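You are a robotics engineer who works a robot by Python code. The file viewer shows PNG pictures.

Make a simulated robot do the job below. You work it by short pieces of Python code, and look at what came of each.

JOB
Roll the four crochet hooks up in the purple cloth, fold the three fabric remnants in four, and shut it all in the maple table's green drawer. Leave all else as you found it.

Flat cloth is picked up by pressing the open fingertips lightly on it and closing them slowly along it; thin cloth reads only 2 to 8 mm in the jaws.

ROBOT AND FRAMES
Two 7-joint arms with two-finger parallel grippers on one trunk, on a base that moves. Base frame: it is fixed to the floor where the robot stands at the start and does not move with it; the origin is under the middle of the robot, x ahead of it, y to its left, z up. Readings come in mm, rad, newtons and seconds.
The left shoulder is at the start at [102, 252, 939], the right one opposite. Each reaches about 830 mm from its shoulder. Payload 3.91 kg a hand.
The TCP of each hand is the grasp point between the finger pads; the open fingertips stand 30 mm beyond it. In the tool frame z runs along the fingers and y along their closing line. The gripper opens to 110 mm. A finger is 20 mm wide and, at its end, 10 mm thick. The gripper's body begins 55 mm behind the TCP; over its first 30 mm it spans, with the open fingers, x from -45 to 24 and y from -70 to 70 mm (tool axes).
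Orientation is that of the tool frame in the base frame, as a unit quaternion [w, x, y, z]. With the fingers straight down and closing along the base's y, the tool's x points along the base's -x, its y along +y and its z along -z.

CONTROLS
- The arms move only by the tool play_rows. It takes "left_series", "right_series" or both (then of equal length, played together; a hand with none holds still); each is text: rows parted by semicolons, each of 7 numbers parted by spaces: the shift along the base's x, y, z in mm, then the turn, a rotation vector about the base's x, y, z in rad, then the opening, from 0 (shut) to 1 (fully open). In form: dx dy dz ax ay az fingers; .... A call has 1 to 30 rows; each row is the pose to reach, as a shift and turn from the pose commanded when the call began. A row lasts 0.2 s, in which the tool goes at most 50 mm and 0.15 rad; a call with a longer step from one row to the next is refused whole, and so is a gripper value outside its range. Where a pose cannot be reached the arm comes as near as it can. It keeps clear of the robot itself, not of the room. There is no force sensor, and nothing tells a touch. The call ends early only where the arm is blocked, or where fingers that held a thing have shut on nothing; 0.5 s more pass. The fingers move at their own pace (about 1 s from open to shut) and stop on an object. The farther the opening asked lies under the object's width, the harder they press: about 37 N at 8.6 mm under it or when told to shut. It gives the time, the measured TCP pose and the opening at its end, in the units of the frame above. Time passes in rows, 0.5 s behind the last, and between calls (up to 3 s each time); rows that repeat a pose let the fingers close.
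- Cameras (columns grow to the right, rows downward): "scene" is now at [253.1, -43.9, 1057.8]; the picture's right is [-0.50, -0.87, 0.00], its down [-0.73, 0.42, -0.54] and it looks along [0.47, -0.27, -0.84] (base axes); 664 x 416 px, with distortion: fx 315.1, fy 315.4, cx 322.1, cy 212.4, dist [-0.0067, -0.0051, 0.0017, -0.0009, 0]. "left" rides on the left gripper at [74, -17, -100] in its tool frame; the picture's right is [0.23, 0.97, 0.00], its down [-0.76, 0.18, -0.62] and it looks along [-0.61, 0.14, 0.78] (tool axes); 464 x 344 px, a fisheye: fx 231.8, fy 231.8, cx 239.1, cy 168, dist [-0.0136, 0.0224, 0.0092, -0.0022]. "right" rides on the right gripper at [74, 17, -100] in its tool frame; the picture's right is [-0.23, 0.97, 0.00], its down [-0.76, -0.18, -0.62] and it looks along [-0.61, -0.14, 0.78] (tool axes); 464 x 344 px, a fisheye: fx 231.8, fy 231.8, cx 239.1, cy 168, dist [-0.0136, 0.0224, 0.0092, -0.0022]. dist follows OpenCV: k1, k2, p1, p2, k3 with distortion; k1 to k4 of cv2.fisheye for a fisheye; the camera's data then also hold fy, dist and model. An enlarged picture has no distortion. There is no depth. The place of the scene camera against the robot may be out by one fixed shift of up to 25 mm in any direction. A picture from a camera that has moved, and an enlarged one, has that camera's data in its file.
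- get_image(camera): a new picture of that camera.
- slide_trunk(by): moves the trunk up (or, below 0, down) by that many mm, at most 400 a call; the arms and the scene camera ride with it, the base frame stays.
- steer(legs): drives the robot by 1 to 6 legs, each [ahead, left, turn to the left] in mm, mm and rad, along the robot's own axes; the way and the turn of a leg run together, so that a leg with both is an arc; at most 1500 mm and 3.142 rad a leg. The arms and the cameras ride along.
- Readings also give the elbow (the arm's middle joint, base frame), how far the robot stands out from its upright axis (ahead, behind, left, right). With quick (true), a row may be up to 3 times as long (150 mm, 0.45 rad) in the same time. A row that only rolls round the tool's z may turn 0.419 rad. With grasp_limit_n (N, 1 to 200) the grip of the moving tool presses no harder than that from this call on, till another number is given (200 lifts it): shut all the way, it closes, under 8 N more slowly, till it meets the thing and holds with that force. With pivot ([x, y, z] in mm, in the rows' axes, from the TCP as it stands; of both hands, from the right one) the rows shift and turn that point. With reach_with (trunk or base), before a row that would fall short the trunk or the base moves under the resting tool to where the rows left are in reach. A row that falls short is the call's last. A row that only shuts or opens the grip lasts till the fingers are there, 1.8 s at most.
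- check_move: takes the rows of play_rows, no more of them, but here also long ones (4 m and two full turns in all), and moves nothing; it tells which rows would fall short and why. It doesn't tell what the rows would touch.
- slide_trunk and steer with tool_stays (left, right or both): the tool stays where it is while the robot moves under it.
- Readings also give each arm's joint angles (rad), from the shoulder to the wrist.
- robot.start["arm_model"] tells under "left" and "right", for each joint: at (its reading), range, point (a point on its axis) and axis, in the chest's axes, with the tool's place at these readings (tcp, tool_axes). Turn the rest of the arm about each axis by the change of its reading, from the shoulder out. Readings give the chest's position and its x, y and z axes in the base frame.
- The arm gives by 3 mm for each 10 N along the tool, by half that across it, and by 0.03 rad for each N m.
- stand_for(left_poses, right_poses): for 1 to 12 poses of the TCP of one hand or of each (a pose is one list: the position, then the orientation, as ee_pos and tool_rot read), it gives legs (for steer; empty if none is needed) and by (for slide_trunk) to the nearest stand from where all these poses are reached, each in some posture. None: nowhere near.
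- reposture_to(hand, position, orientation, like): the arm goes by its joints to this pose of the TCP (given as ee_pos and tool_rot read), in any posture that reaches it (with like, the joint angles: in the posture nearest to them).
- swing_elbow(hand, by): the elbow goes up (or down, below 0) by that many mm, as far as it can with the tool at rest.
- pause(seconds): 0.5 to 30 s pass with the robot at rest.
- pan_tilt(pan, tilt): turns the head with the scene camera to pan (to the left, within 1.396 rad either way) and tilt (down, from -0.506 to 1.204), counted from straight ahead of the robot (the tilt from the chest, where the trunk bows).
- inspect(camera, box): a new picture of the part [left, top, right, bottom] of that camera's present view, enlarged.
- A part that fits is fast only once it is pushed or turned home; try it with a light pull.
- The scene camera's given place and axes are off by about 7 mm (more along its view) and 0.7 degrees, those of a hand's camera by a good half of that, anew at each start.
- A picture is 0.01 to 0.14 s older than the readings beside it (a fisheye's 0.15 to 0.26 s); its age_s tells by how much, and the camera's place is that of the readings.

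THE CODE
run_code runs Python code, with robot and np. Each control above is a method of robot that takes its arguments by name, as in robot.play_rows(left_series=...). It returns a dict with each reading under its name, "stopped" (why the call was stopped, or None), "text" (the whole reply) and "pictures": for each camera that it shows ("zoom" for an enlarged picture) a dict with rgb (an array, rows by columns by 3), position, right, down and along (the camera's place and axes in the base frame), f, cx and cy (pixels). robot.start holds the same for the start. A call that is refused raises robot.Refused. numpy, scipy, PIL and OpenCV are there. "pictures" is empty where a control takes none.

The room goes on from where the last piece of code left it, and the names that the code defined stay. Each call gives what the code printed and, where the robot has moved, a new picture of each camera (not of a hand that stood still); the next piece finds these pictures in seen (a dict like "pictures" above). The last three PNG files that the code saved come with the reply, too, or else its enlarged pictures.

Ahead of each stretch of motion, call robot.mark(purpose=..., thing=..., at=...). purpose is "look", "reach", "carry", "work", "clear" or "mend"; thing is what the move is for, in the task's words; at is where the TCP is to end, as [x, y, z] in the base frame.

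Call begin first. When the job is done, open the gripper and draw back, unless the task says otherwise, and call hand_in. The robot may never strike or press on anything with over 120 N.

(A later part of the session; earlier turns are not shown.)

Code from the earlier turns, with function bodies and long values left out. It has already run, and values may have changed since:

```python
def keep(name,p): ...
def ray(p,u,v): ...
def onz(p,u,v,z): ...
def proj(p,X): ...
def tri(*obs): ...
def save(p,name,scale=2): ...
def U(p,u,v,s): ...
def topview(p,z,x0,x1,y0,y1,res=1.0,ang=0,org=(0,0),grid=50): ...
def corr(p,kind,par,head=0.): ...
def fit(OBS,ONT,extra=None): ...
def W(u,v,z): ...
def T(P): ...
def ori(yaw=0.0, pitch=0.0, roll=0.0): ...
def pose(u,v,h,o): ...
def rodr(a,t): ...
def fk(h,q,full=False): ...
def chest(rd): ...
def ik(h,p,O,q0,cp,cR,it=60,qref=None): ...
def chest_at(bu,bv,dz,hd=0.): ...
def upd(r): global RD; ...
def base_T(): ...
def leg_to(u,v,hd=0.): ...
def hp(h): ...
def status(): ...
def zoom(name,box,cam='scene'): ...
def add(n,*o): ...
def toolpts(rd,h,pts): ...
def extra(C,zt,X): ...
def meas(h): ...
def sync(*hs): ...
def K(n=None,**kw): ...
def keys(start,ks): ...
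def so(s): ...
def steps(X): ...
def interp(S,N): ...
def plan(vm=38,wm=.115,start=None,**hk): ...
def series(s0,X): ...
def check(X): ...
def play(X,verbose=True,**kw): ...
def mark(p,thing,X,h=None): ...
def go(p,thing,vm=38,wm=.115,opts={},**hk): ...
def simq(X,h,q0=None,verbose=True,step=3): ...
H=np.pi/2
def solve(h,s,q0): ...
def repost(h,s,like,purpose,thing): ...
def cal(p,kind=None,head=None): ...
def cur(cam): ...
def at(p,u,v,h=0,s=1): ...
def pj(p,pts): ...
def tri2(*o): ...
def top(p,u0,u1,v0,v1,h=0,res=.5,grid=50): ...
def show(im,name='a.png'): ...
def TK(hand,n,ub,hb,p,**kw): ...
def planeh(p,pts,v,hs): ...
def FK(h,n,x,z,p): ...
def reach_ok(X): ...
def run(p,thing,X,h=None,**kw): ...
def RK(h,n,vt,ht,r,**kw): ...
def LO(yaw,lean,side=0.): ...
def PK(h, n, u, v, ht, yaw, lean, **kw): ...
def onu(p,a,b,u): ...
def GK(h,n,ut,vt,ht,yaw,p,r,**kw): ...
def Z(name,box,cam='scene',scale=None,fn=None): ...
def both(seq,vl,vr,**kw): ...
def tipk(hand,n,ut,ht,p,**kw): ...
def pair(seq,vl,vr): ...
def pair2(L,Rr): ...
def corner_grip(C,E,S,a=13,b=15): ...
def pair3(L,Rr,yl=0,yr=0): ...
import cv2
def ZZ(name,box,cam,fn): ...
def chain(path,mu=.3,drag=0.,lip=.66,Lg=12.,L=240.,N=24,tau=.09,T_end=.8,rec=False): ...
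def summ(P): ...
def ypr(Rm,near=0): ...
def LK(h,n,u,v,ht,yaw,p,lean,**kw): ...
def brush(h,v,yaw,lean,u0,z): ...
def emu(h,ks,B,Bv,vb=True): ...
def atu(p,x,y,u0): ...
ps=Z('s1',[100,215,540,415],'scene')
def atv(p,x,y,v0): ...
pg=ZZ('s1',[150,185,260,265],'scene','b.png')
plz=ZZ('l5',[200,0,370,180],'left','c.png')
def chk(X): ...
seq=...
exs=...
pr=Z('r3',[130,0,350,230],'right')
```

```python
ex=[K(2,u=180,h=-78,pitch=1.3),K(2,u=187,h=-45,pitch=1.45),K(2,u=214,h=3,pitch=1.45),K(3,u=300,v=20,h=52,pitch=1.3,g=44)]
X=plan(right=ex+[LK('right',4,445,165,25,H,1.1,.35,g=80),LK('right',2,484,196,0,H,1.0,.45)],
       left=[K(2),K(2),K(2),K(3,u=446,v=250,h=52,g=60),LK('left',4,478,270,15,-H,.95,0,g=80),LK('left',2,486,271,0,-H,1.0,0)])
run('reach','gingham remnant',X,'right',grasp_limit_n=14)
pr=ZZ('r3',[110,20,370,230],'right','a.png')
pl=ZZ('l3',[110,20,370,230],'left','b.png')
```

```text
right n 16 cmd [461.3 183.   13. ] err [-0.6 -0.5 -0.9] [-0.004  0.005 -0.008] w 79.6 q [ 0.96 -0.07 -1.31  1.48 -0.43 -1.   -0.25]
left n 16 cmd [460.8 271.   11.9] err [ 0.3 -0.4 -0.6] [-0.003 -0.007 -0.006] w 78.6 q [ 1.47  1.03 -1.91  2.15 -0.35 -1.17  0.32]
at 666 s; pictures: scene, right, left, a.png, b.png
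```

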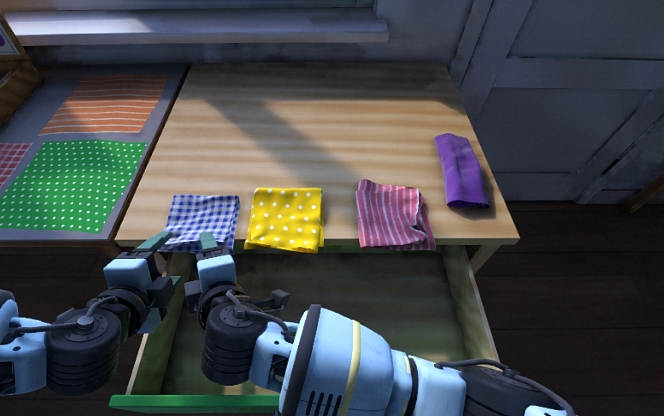

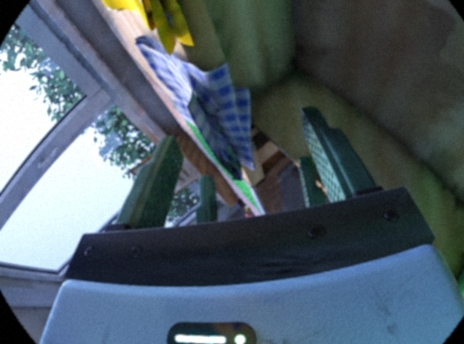

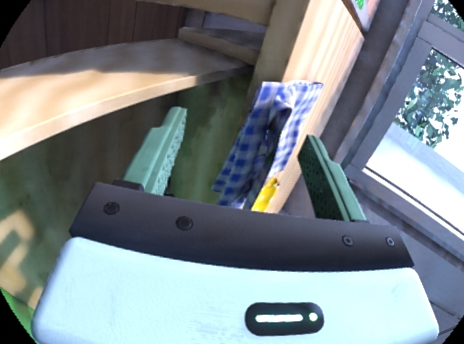

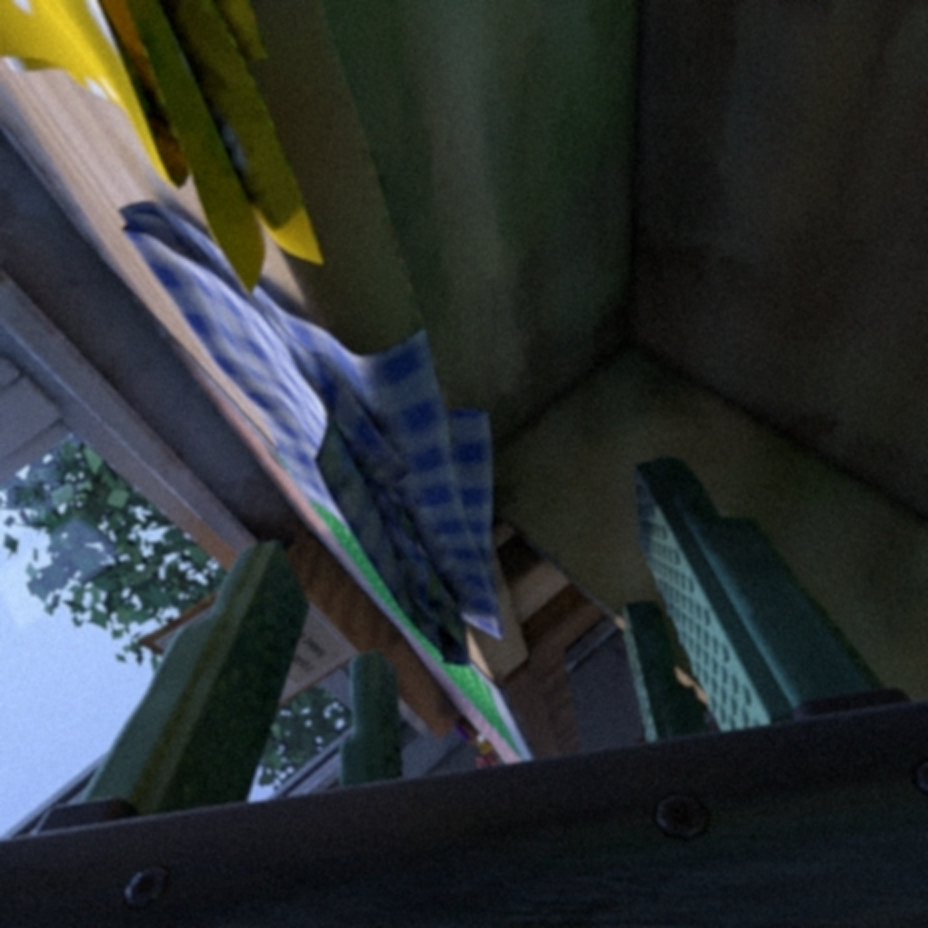

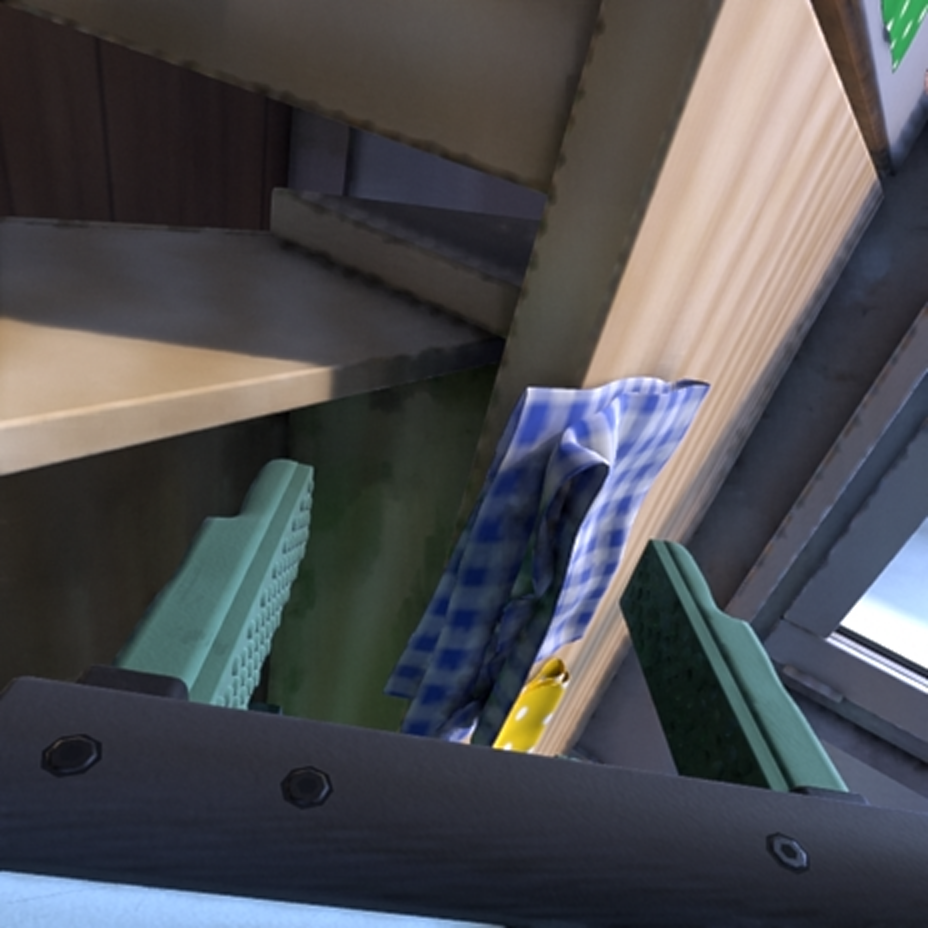

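```python
for n,a,b in [('top',(858,586),(327,415)),('third',(976,721),(424,331)),('low',(819,739),(488,411))]:
    print(n,tri2((pg,a[0]/2,a[1]/2),(pr,b[0]/2,b[1]/2)))
print('floor corner',tri2((ps,288/2,290/2),(pr,631/2,340/2)))
print('R floor lines',[atu(pr,x/2,y/2,563) for x,y in [(637,0),(634,200)]],[atv(pr,x/2,y/2,281) for x,y in [(780,425),(925,517)]])
print('R edge',[at(pr,x/2,y/2,-1.6) for x,y in [(300,300),(150,0)]],[atu(pr,x/2,y/2,525) for x,y in [(322,0),(420,325)]])
print('L edge',[at(pl,x/2,y/2,-4.3) for x,y in [(590,365),(712,10)]],[atu(pl,x/2,y/2,526) for x,y in [(505,350),(600,0)]])
print('L F1low',tri2((pl,527/2,388/2),(plz,350/2,197/2)),'low',tri2((pl,385/2,692/2),(plz,166/2,700/2)),'F1top',tri2((pl,610/2,465/2),(plz,440/2,305/2)))
```

```text
top (array([515. , 173.9,   3.6]), array([0.7, 0.7]))
third (array([497.9, 155.9, -15.8]), array([0.5, 0.5]))
low (array([500.4, 186.7, -26.8]), array([0.1, 0.1]))
floor corner (array([ 570. ,  288.6, -148.8]), array([1.7, 1.7]))
R floor lines [array([ 563. ,  166. , -136.8]), array([ 563. ,  218.9, -138.3])] [array([ 490.1,  281. , -143.5]), array([ 430.7,  281. , -141. ])]
R edge [array([513.1, 147.7,  -1.6]), array([514.5, 107. ,  -1.6])] [array([525. , 119. , -29.1]), array([525. , 176.9, -28.6])]
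L edge [array([524.5, 307.5,  -4.3]), array([524. , 371. ,  -4.3])] [array([526. , 302.7, -28.6]), array([526. , 369.8, -27.8])]
L F1low (array([505.6, 303. , -10. ]), array([0.7, 0.7])) low (array([502.8, 191.3, -28. ]), array([0.8, 0.8])) F1top (array([511.6, 292.2,  13.2]), array([0.3, 0.3]))
at 666 s; pictures: none, as the robot has not moved
```

```python
def AK(h,n,u,v,ht,yaw,p,lean,g):
    # (u,ht): inner tip corner of the lower finger
    return LK(h,n,u+g/2*np.cos(p),v,ht+g/2*np.sin(p),yaw,p,lean,g=g)
sc=[(2,498,-42,80),(2,514.5,-42,80),(2,514.5,-15,58),(2,516,4,34),(2,524,13,8),(1,525,14,0)]
X=plan(right=[AK('right',n,u,197,h,H,1.0,.45,g) for n,u,h,g in sc]+[K(1)],left=[AK('left',n,u+3,270,h,-H,1.0,0,g) for n,u,h,g in sc]+[K(1)])
run('reach','gingham remnant',X,'right',grasp_limit_n=200)
pr=ZZ('r3',[130,30,350,200],'right','a.png')
pl=ZZ('l3',[140,30,360,200],'left','b.png')
pg=ZZ('s1',[150,185,260,265],'scene','c.png')
```

```text
right n 12 cmd [502.3 184.   27. ] err [-0.9 -0.3 -0.9] [0.004 0.001 0.001] w 2.8 q [ 1.04 -0.09 -1.26  1.41 -0.34 -0.94 -0.3 ]
left n 12 cmd [502.8 270.   25.9] err [ 0.9 -0.2 -0.7] [-0.002  0.001 -0.005] w 2.8 q [ 1.54  1.   -1.88  2.08 -0.24 -1.1   0.28]
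at 669 s; pictures: scene, right, left, a.png, b.png, c.png
```

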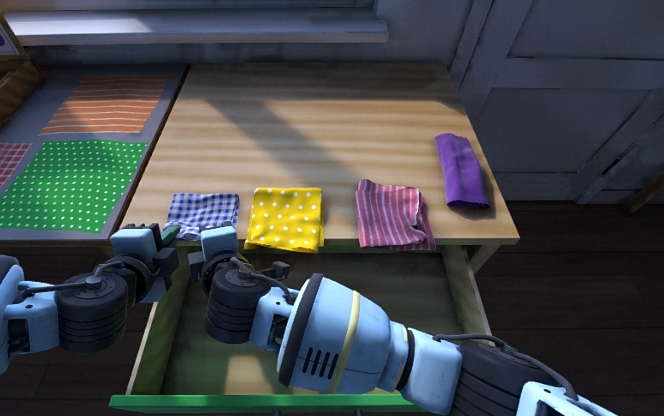

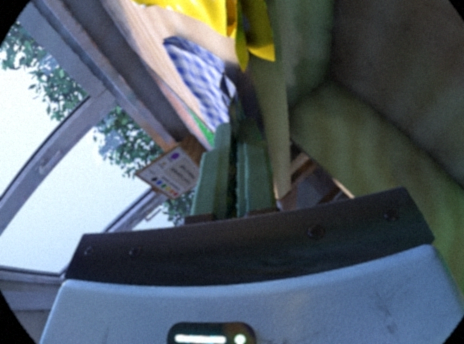

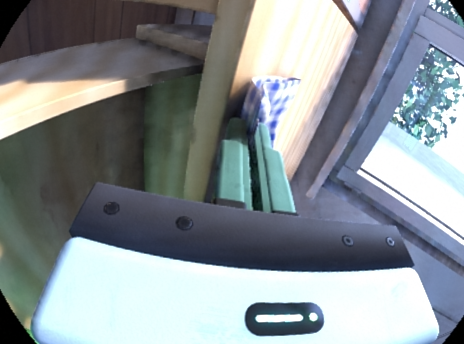

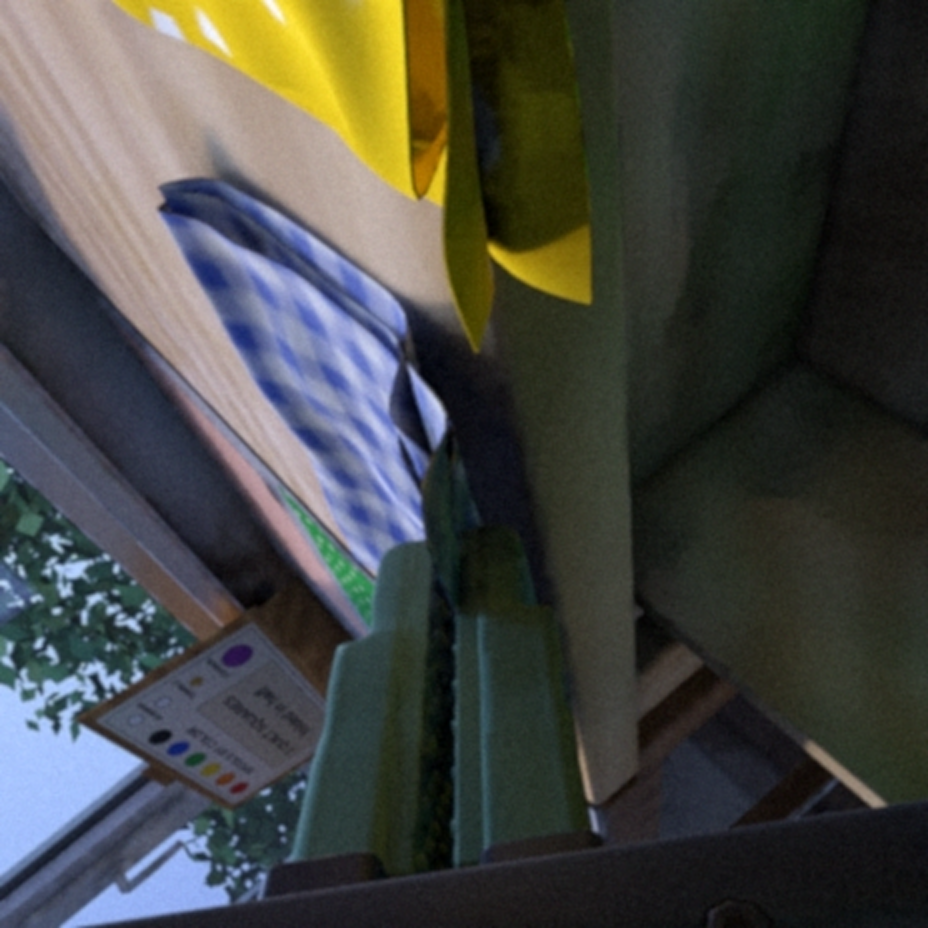

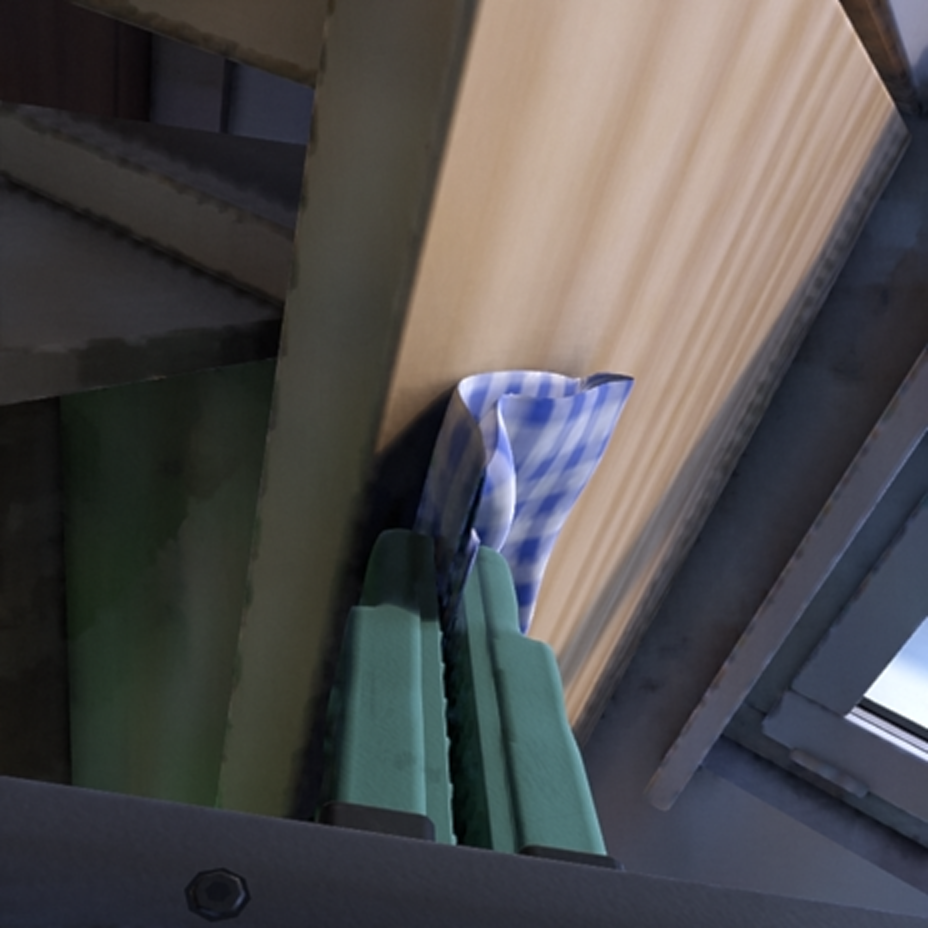

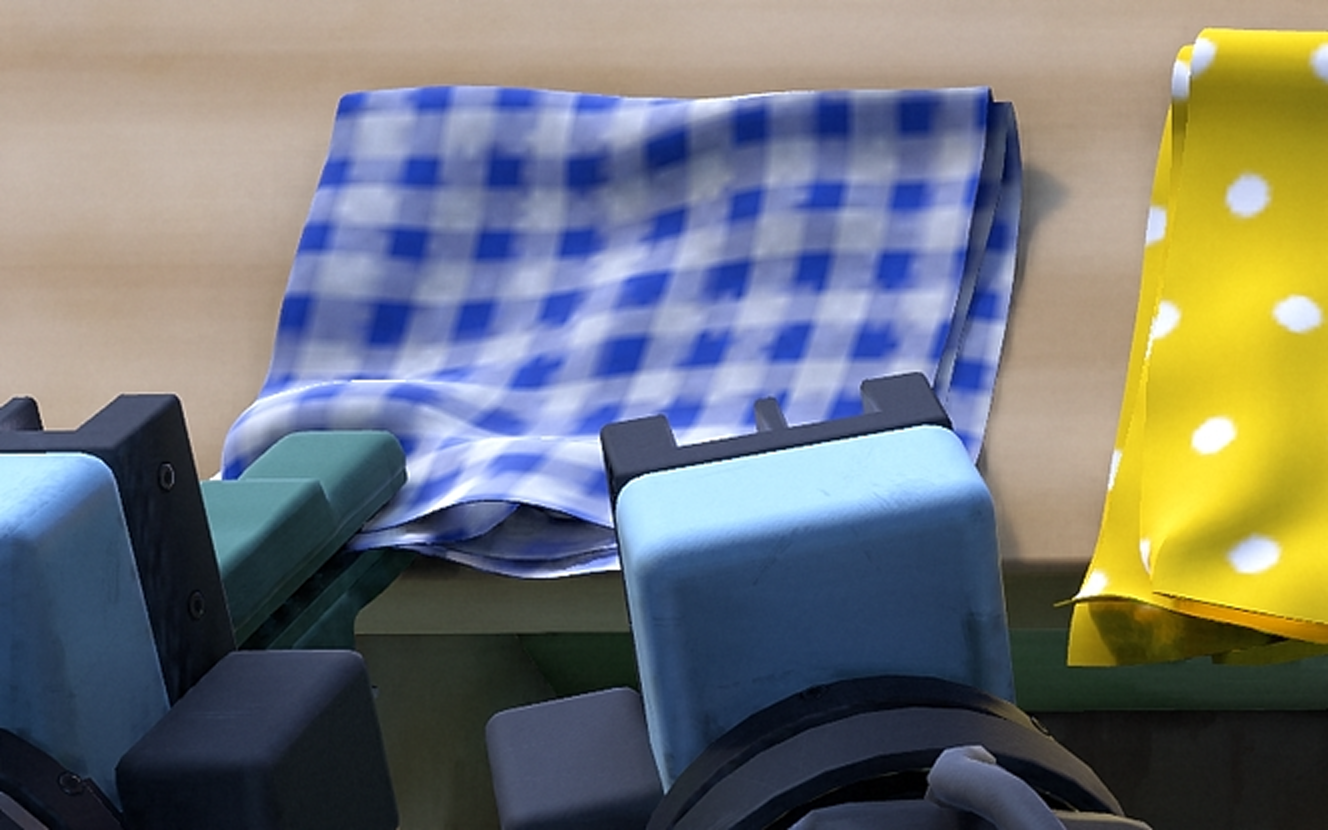

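```python
seq=[(2,512,-3,45,.95),(2,490,-10,74,.88),(2,468,-18,72,.82),(2,466,-19,30,.8),(2,476,-19,-22,.75)]
X=plan(right=[LK('right',n,u,197+dv,h,H,p,.45) for n,u,dv,h,p in seq],left=[LK('left',n,u+3,270+dv,h,-H,p,0) for n,u,dv,h,p in seq])
run('carry','gingham remnant',X,'right')
pr=ZZ('r3',[110,20,400,230],'right','a.png')
pl=ZZ('l3',[80,20,370,230],'left','b.png')
```

```text
right n 10 cmd [457.6 165.   -3.8] err [-1.  -0.3 -0.8] [-0.004  0.001 -0.005] w 2.8 q [ 0.98 -0.04 -1.24  1.53 -0.11 -1.06 -0.36]
left n 10 cmd [458.6 251.   -4.3] err [-0.2 -0.6 -1. ] [0.002 0.001 0.002] w 2.8 q [ 1.57  0.96 -1.93  2.13  0.03 -1.14  0.19]
at 673 s; pictures: scene, right, left, a.png, b.png
```

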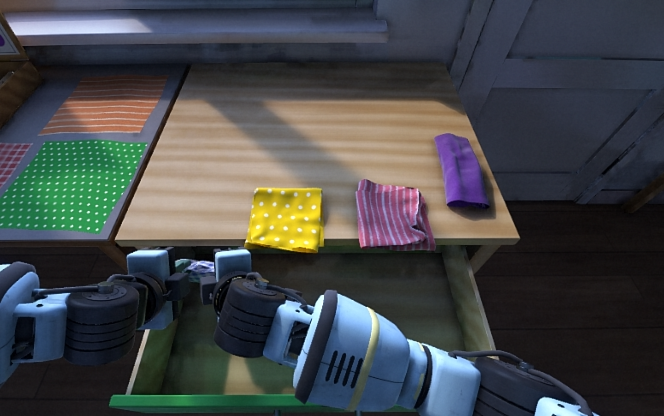

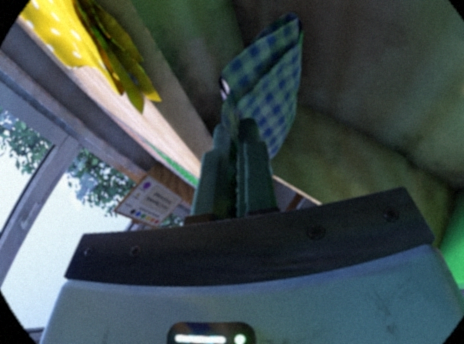

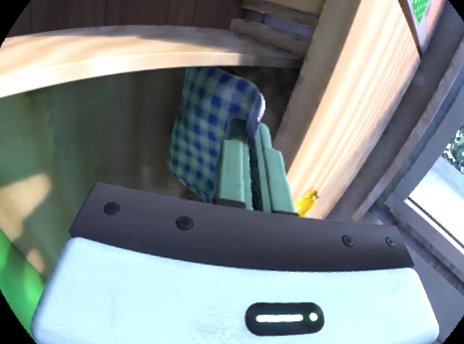

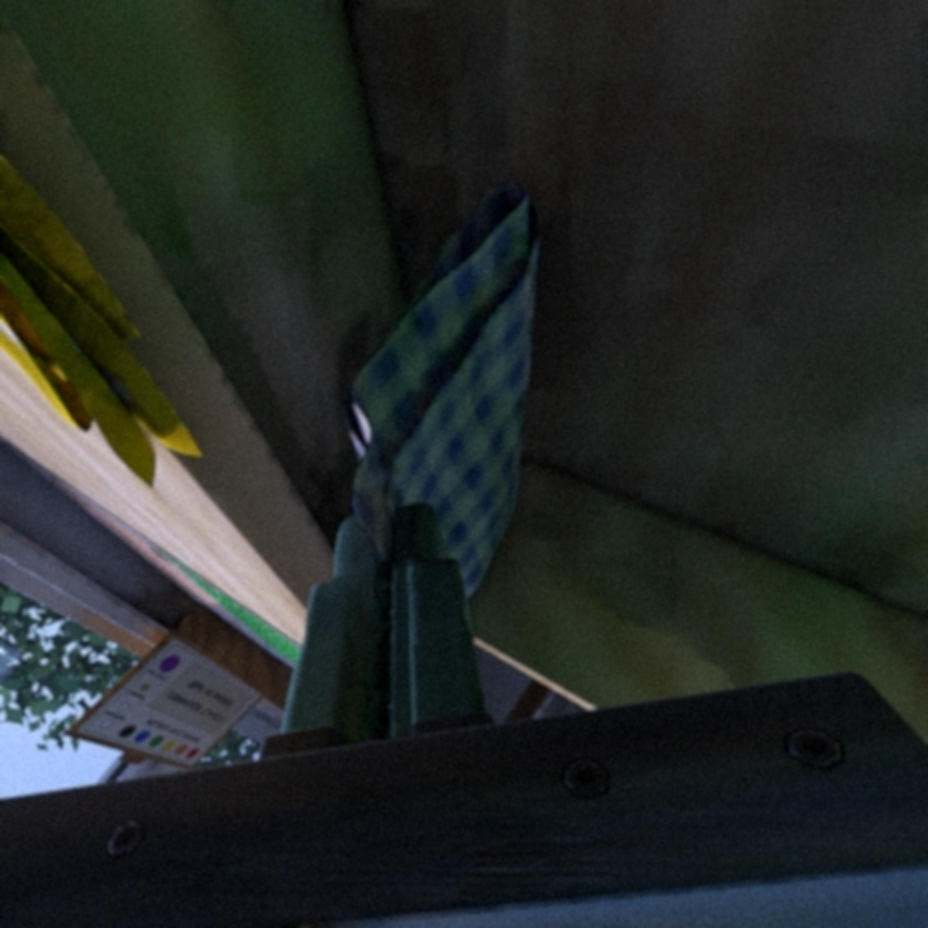

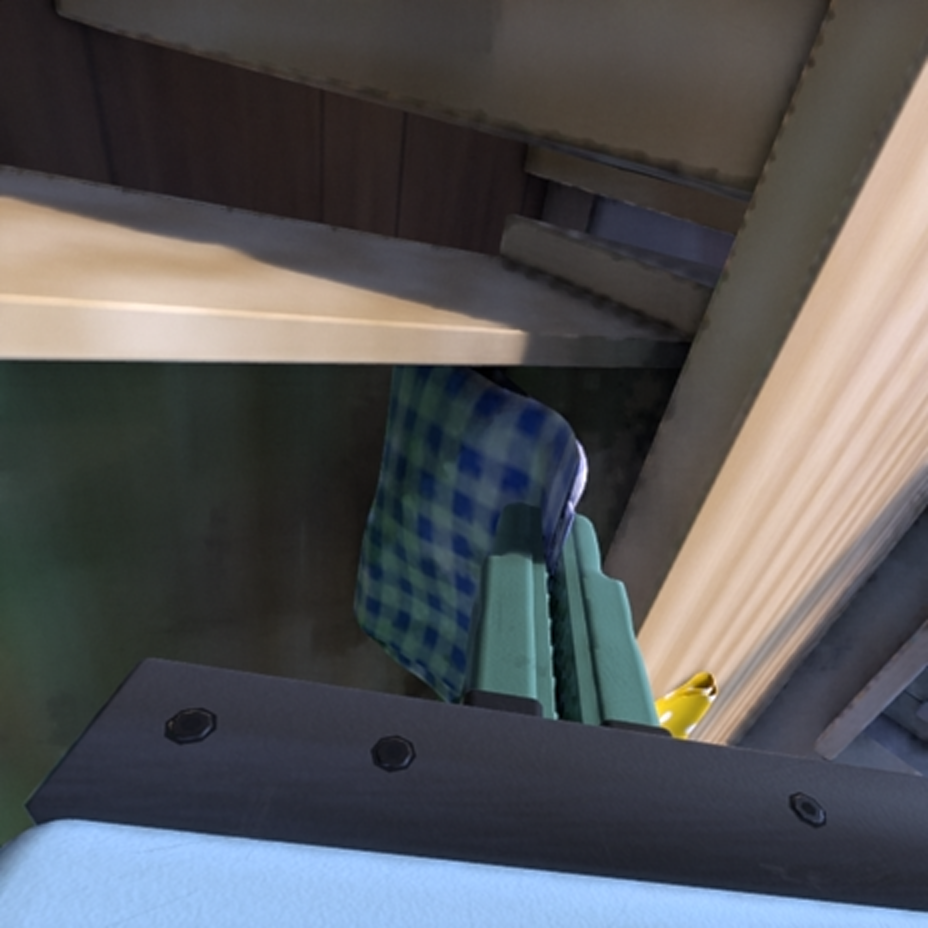

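```python
print('bottom',tri2((pr,530/2,205/2),(pl,358/2,615/2)))
print(pr['position'],T(pr['position']),T(pl['position']))
for v0 in (279,283,287):
    print(v0,'walltop',[atv(pr,x/2,y/2,v0) for x,y in [(477,641),(593,709)]],'floor',[atv(pr,x/2,y/2,v0) for x,y in [(527,463),(925,613)]])
print('back',[[atu(pr,x/2,y/2,u0) for x,y in [(352,0),(405,290)]] for u0 in (560,566,572)])
print('L wall',[[at(pl,x/2,y/2,hh) for x,y in [(0,360),(520,364)]] for hh in (-36,-42)])
```

```text
bottom (array([ 487.7,  150.9, -120.3]), array([4.5, 4.5]))
[ 398.756 -104.752  746.699] [407.588  62.062 746.699] [377.351 323.357 777.38 ]
279 walltop [array([471. , 279. , -42.7]), array([416.7, 279. , -42.2])] floor [array([ 502.5,  279. , -136.3]), array([ 336.2,  279. , -139.2])]
283 walltop [array([472.2, 283. , -43.9]), array([416.9, 283. , -43.4])] floor [array([ 504.2,  283. , -139.2]), array([ 334.9,  283. , -142.3])]
287 walltop [array([473.3, 287. , -45.2]), array([417.1, 287. , -44.6])] floor [array([ 506. ,  287. , -142.2]), array([ 333.6,  287. , -145.3])]
back [[array([ 560. ,  118.9, -137.6]), array([ 560. ,  201.7, -135.4])], [array([ 566. ,  121.1, -144. ]), array([ 566. ,  207.2, -141.7])], [array([ 572. ,  123.3, -150.4]), array([ 572. ,  212.7, -148. ])]]
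L wall [[array([382.2, 293.7, -36. ]), array([469.5, 293.9, -36. ])], [array([382.5, 291.8, -42. ]), array([475.5, 292. , -42. ])]]
at 673 s; pictures: none, as the robot has not moved
```

```python
seq=[(1,466,-40,.7),(1,447,-66,.62),(1,429,-92,.52),(1,415,-113,.43),(1,406,-126,.36)]
X=plan(right=[LK('right',n,u,178,h,H,p,.45) for n,u,h,p in seq],left=[LK('left',n,u+3,251,h-1,-H,p,0) for n,u,h,p in seq])
run('carry','gingham remnant',X,'right')
pr=ZZ('r3',[110,20,400,230],'right','a.png')
pl=ZZ('l3',[80,20,370,230],'left','b.png')
pg=ZZ('s1',[140,250,280,400],'scene','c.png')
```

```text
right n 5 cmd [ 396.5  165.  -102.3] err [-1.5 -0.2 -0.3] [0.001 0.    0.002] w 3.2 q [ 0.91 -0.06 -1.24  1.35  0.19 -1.   -0.39]
left n 5 cmd [ 398.4  251.  -103.2] err [ 0.7 -0.6  0.6] [ 0.001 -0.001 -0.003] w 3.2 q [ 1.52  0.87 -2.    1.96  0.37 -0.98  0.08]
at 675 s; pictures: scene, right, left, a.png, b.png, c.png
```

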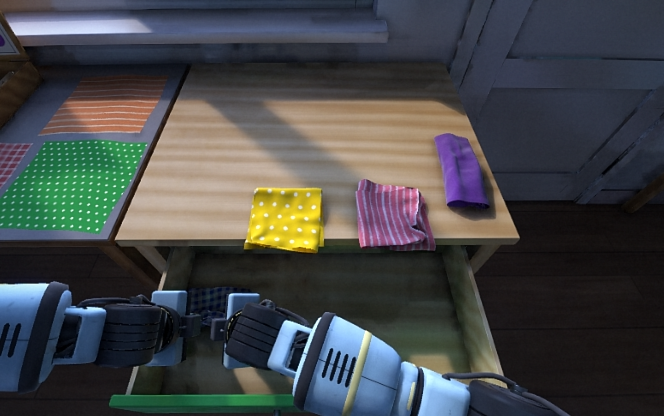

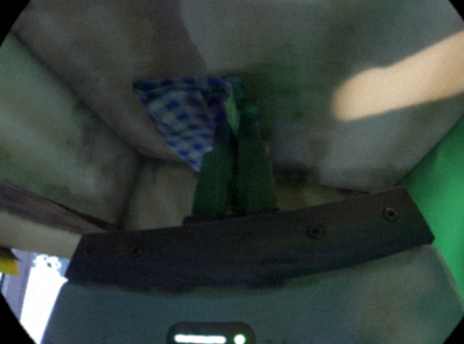

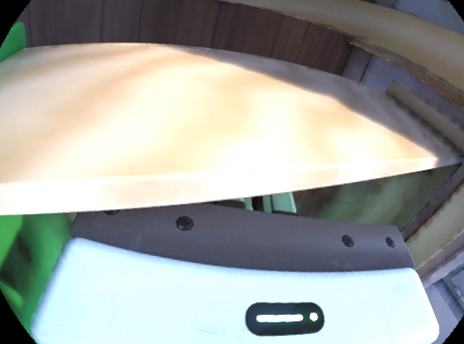

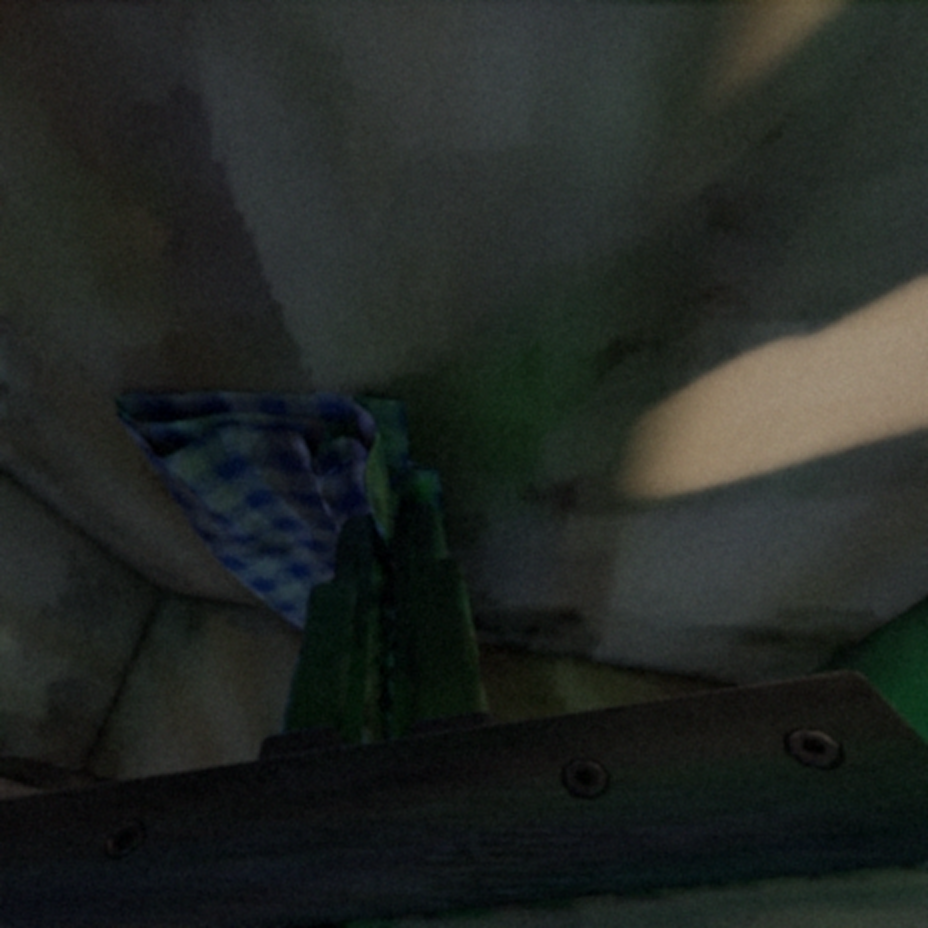

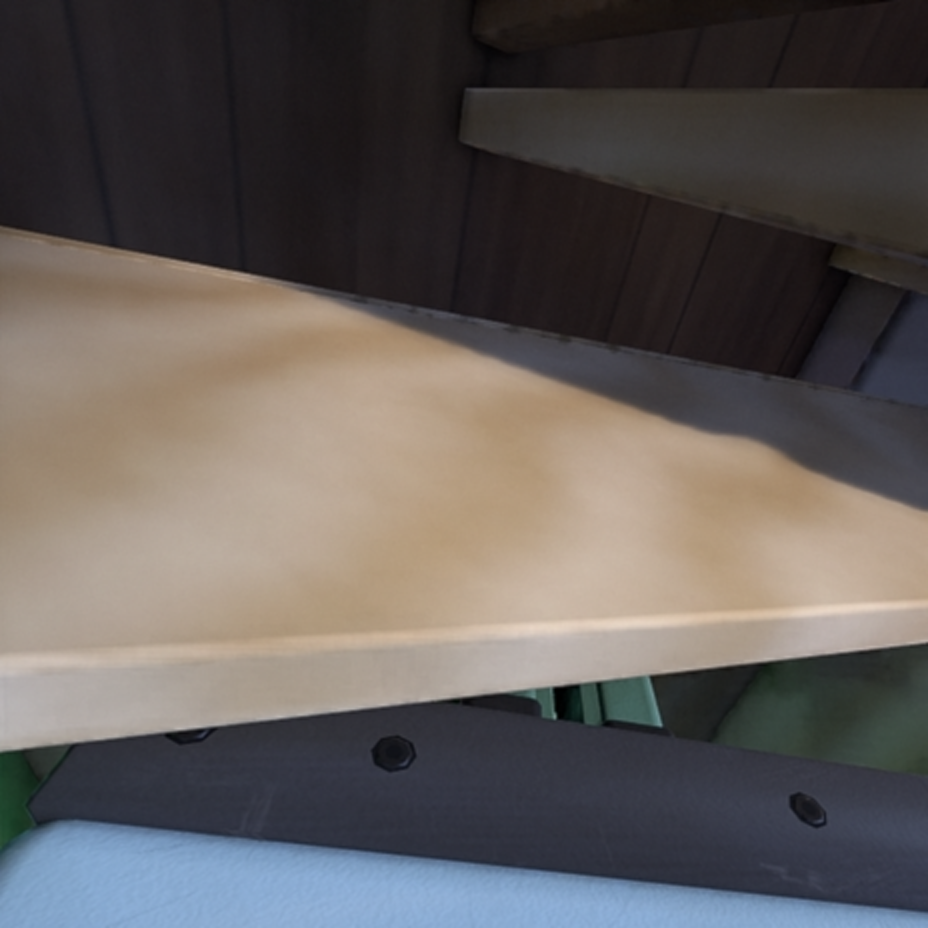

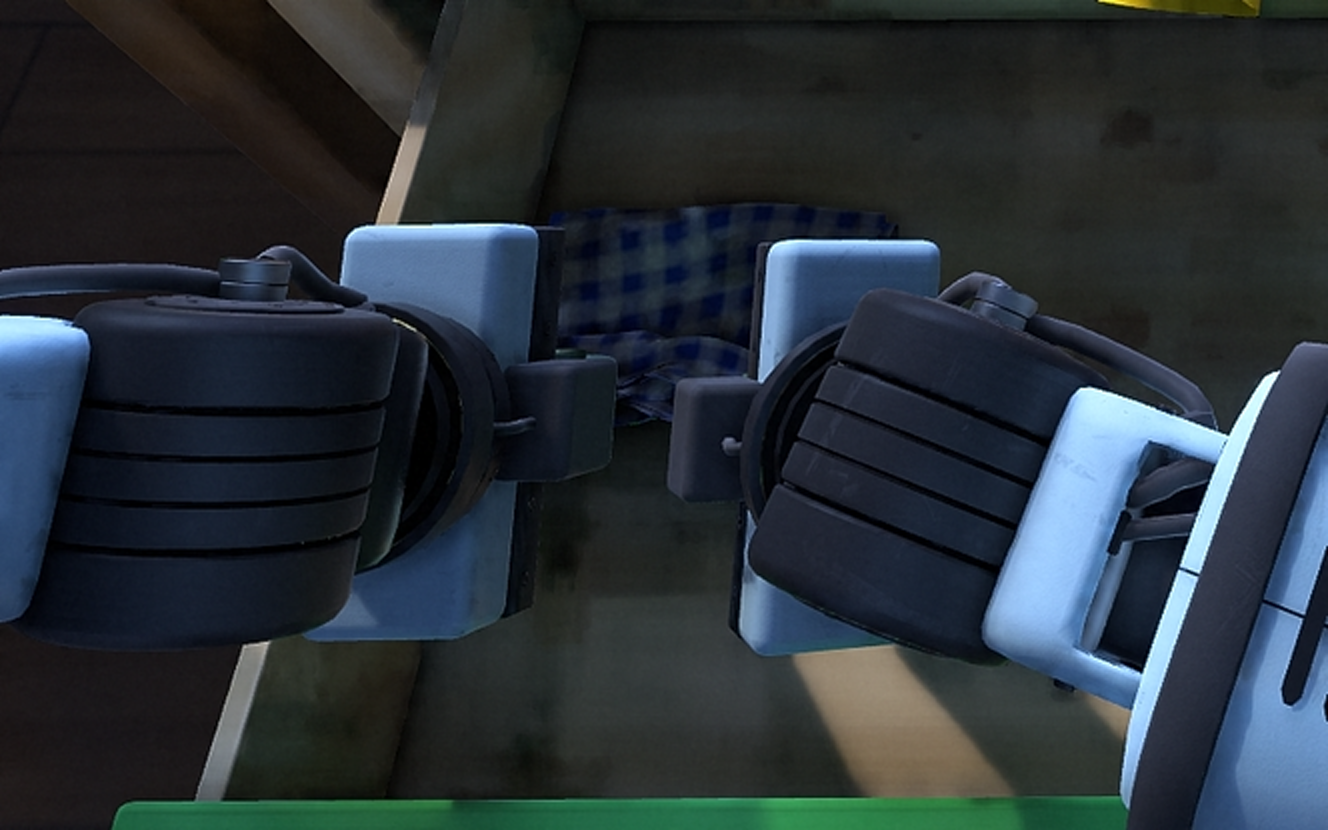

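```python
seq=[(2,403,-125,.3,24),(2,388,-129,.16,24),(1,377,-131,.08,24),(2,385,-100,.1,24),(3,410,-10,.3,30),(2,430,25,.55,50)]
X=plan(right=[LK('right',n,u,177-(0,0,0,3,25,70)[i],h,H,p,(.45,.45,.45,.45,.38,.25)[i],g=g) for i,(n,u,h,p,g) in enumerate(seq)],
       left=[LK('left',n,u+3,250-(0,0,0,2,12,25)[i],h-(1,2,3,0,0,0)[i],-H,p,0,g=g) for i,(n,u,h,p,g) in enumerate(seq)])
run('clear','gingham remnant',X,'right')
def ZG(name,box,cam,fn,gam=.6):
    p=Z(name,box,cam);im=cv2.resize(p['rgb'],None,fx=2,fy=2,interpolation=cv2.INTER_CUBIC).astype(float)
    im=im/max(60,np.percentile(im,97));show((255*np.clip(im,0,1)**gam).astype(np.uint8),fn);return p
pr=ZG('r3',[130,20,420,230],'right','a.png')
pl=ZG('l3',[30,20,300,230],'left','b.png')
pg=ZG('s1',[150,260,290,360],'scene','c.png')
```

```text
right n 13 cmd [414.8  99.6  48.2] err [-1.2 -0.7 -0.6] [-0.004 -0.005 -0.001] w 50.2 q [ 1.07  0.06 -1.26  1.87  0.12 -1.59 -0.29]
left n 13 cmd [417.3 225.   46.3] err [-0.3 -0.2 -1.2] [-0.004 -0.002 -0.008] w 50.2 q [ 1.76  0.96 -1.96  2.34  0.4  -1.27  0.11]
at 678 s; pictures: scene, right, left, a.png, b.png, c.png
```

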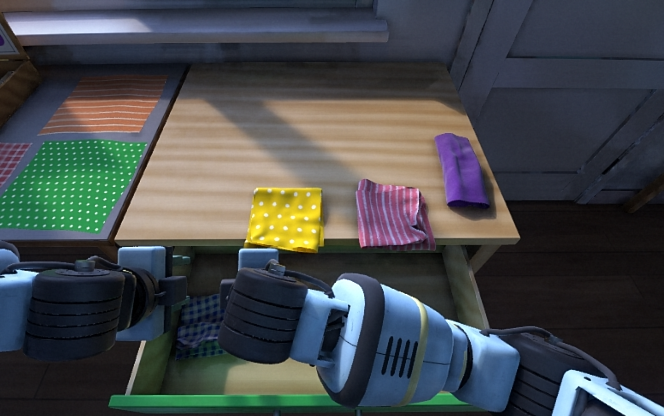

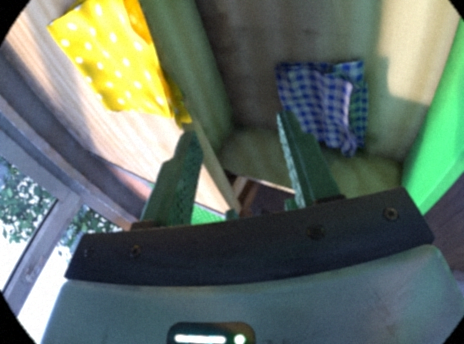

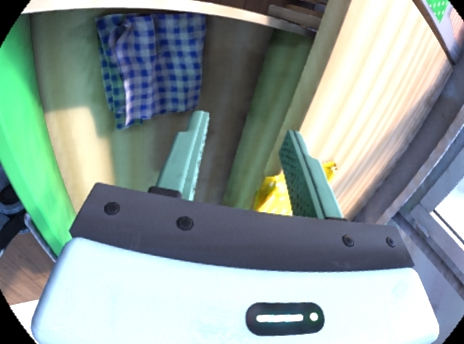

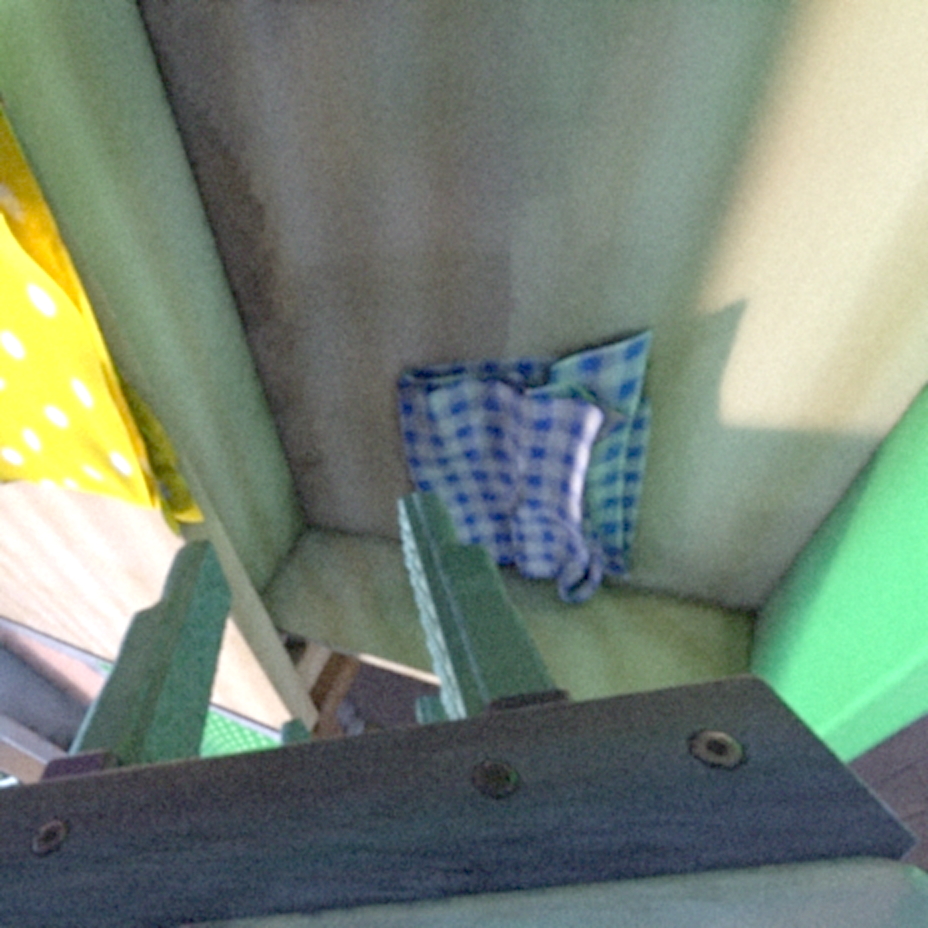

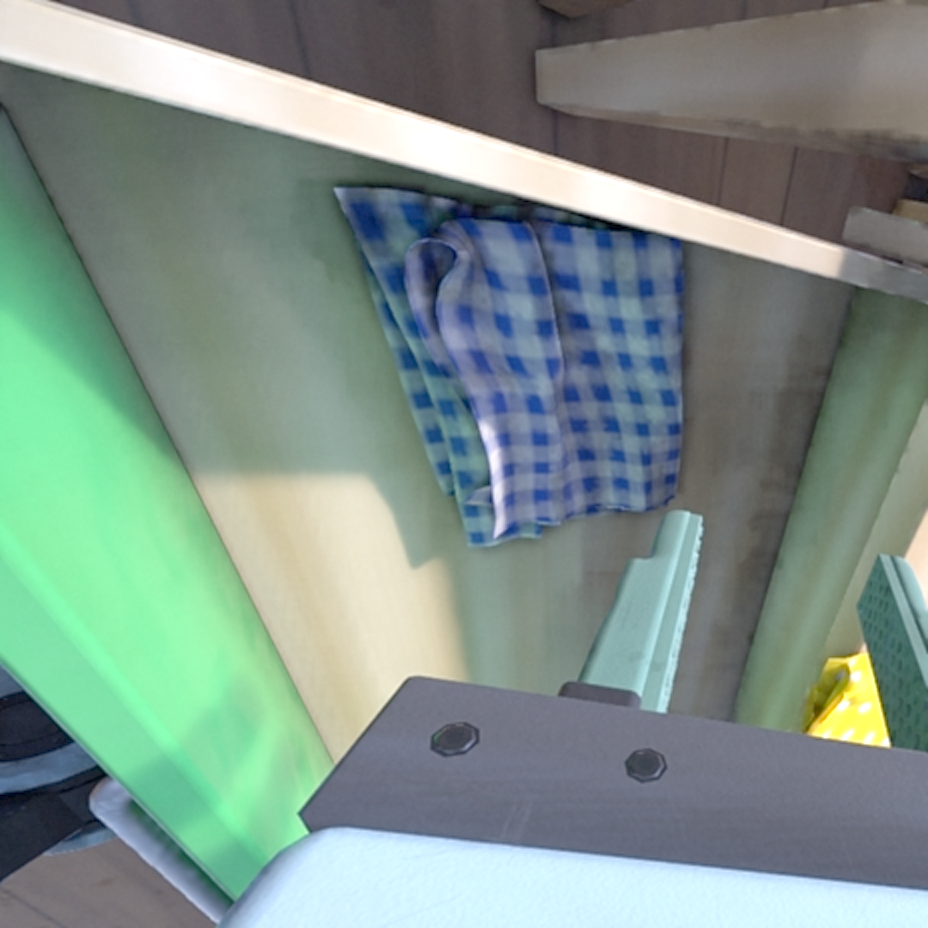

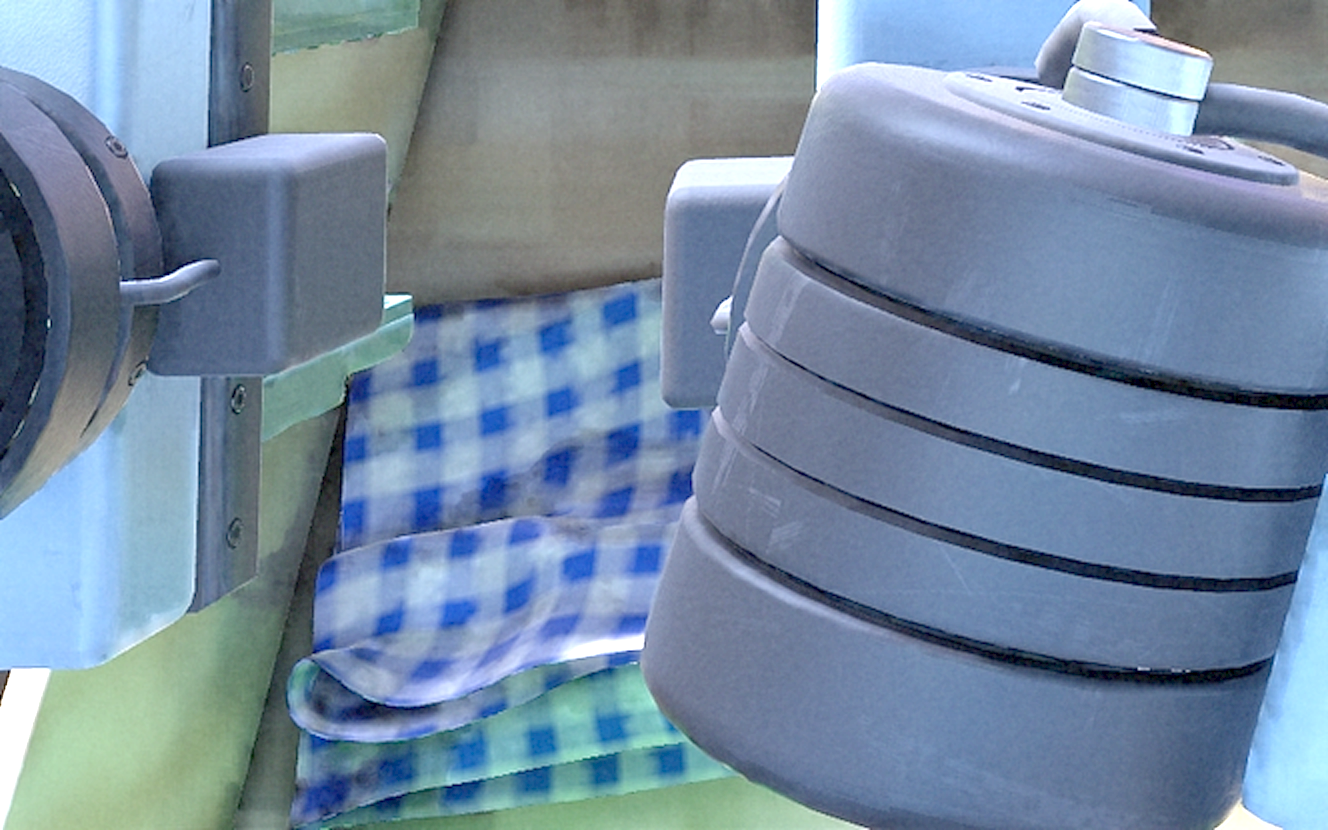

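```python
FL=-144;FR=-141
for n,(x,y,h) in dict(NLlow=(335,188,3),NRlow=(470,545,2),FL=(683,240,8),FR=(675,500,8),pleatL=(532,225,12),pleatM=(560,380,10),lipL=(440,270,22),lipR=(497,535,18)).items(): print('L',n,at(pl,x/2,y/2,FL+h))
for n,(x,y,h) in dict(NRlow=(651,331,2),NLlow=(628,578,3),FR=(400,380,8),step=(550,365,4),lipR=(600,412,18),lipL=(590,585,22)).items(): print('R',n,at(pr,x/2,y/2,FR+h))
print(tri2((pl,497/2,535/2),(pr,600/2,410/2)),tri2((pl,470/2,545/2),(pr,651/2,331/2)))
pr2=ZG('r4',[265,45,385,165],'right','a.png')
pl2=ZG('l4',[85,5,215,135],'left','b.png')
```

```text
L NLlow [ 343.2  277.4 -141. ]
L NRlow [ 365.4  141.4 -142. ]
L FL [ 462.4  287.2 -136. ]
L FR [ 473.1  165.9 -136. ]
L pleatL [ 400.9  280.4 -132. ]
L pleatM [ 409.9  226.9 -134. ]
L lipL [ 368.2  262.6 -122. ]
L lipR [ 376.6  155.6 -126. ]
R NRlow [ 364.8  130.7 -139. ]
R NLlow [ 342.6  270.8 -138. ]
R FR [ 470.   151.5 -133. ]
R step [ 400.   144.2 -137. ]
R lipR [ 375.4  156.3 -123. ]
R lipL [ 360.7  261.4 -119. ]
(array([ 376. ,  156.4, -124.6]), array([0.4, 0.4])) (array([ 365.5,  136.4, -150.3]), array([0.5, 0.5]))
at 678 s; pictures: a.png, b.png
```

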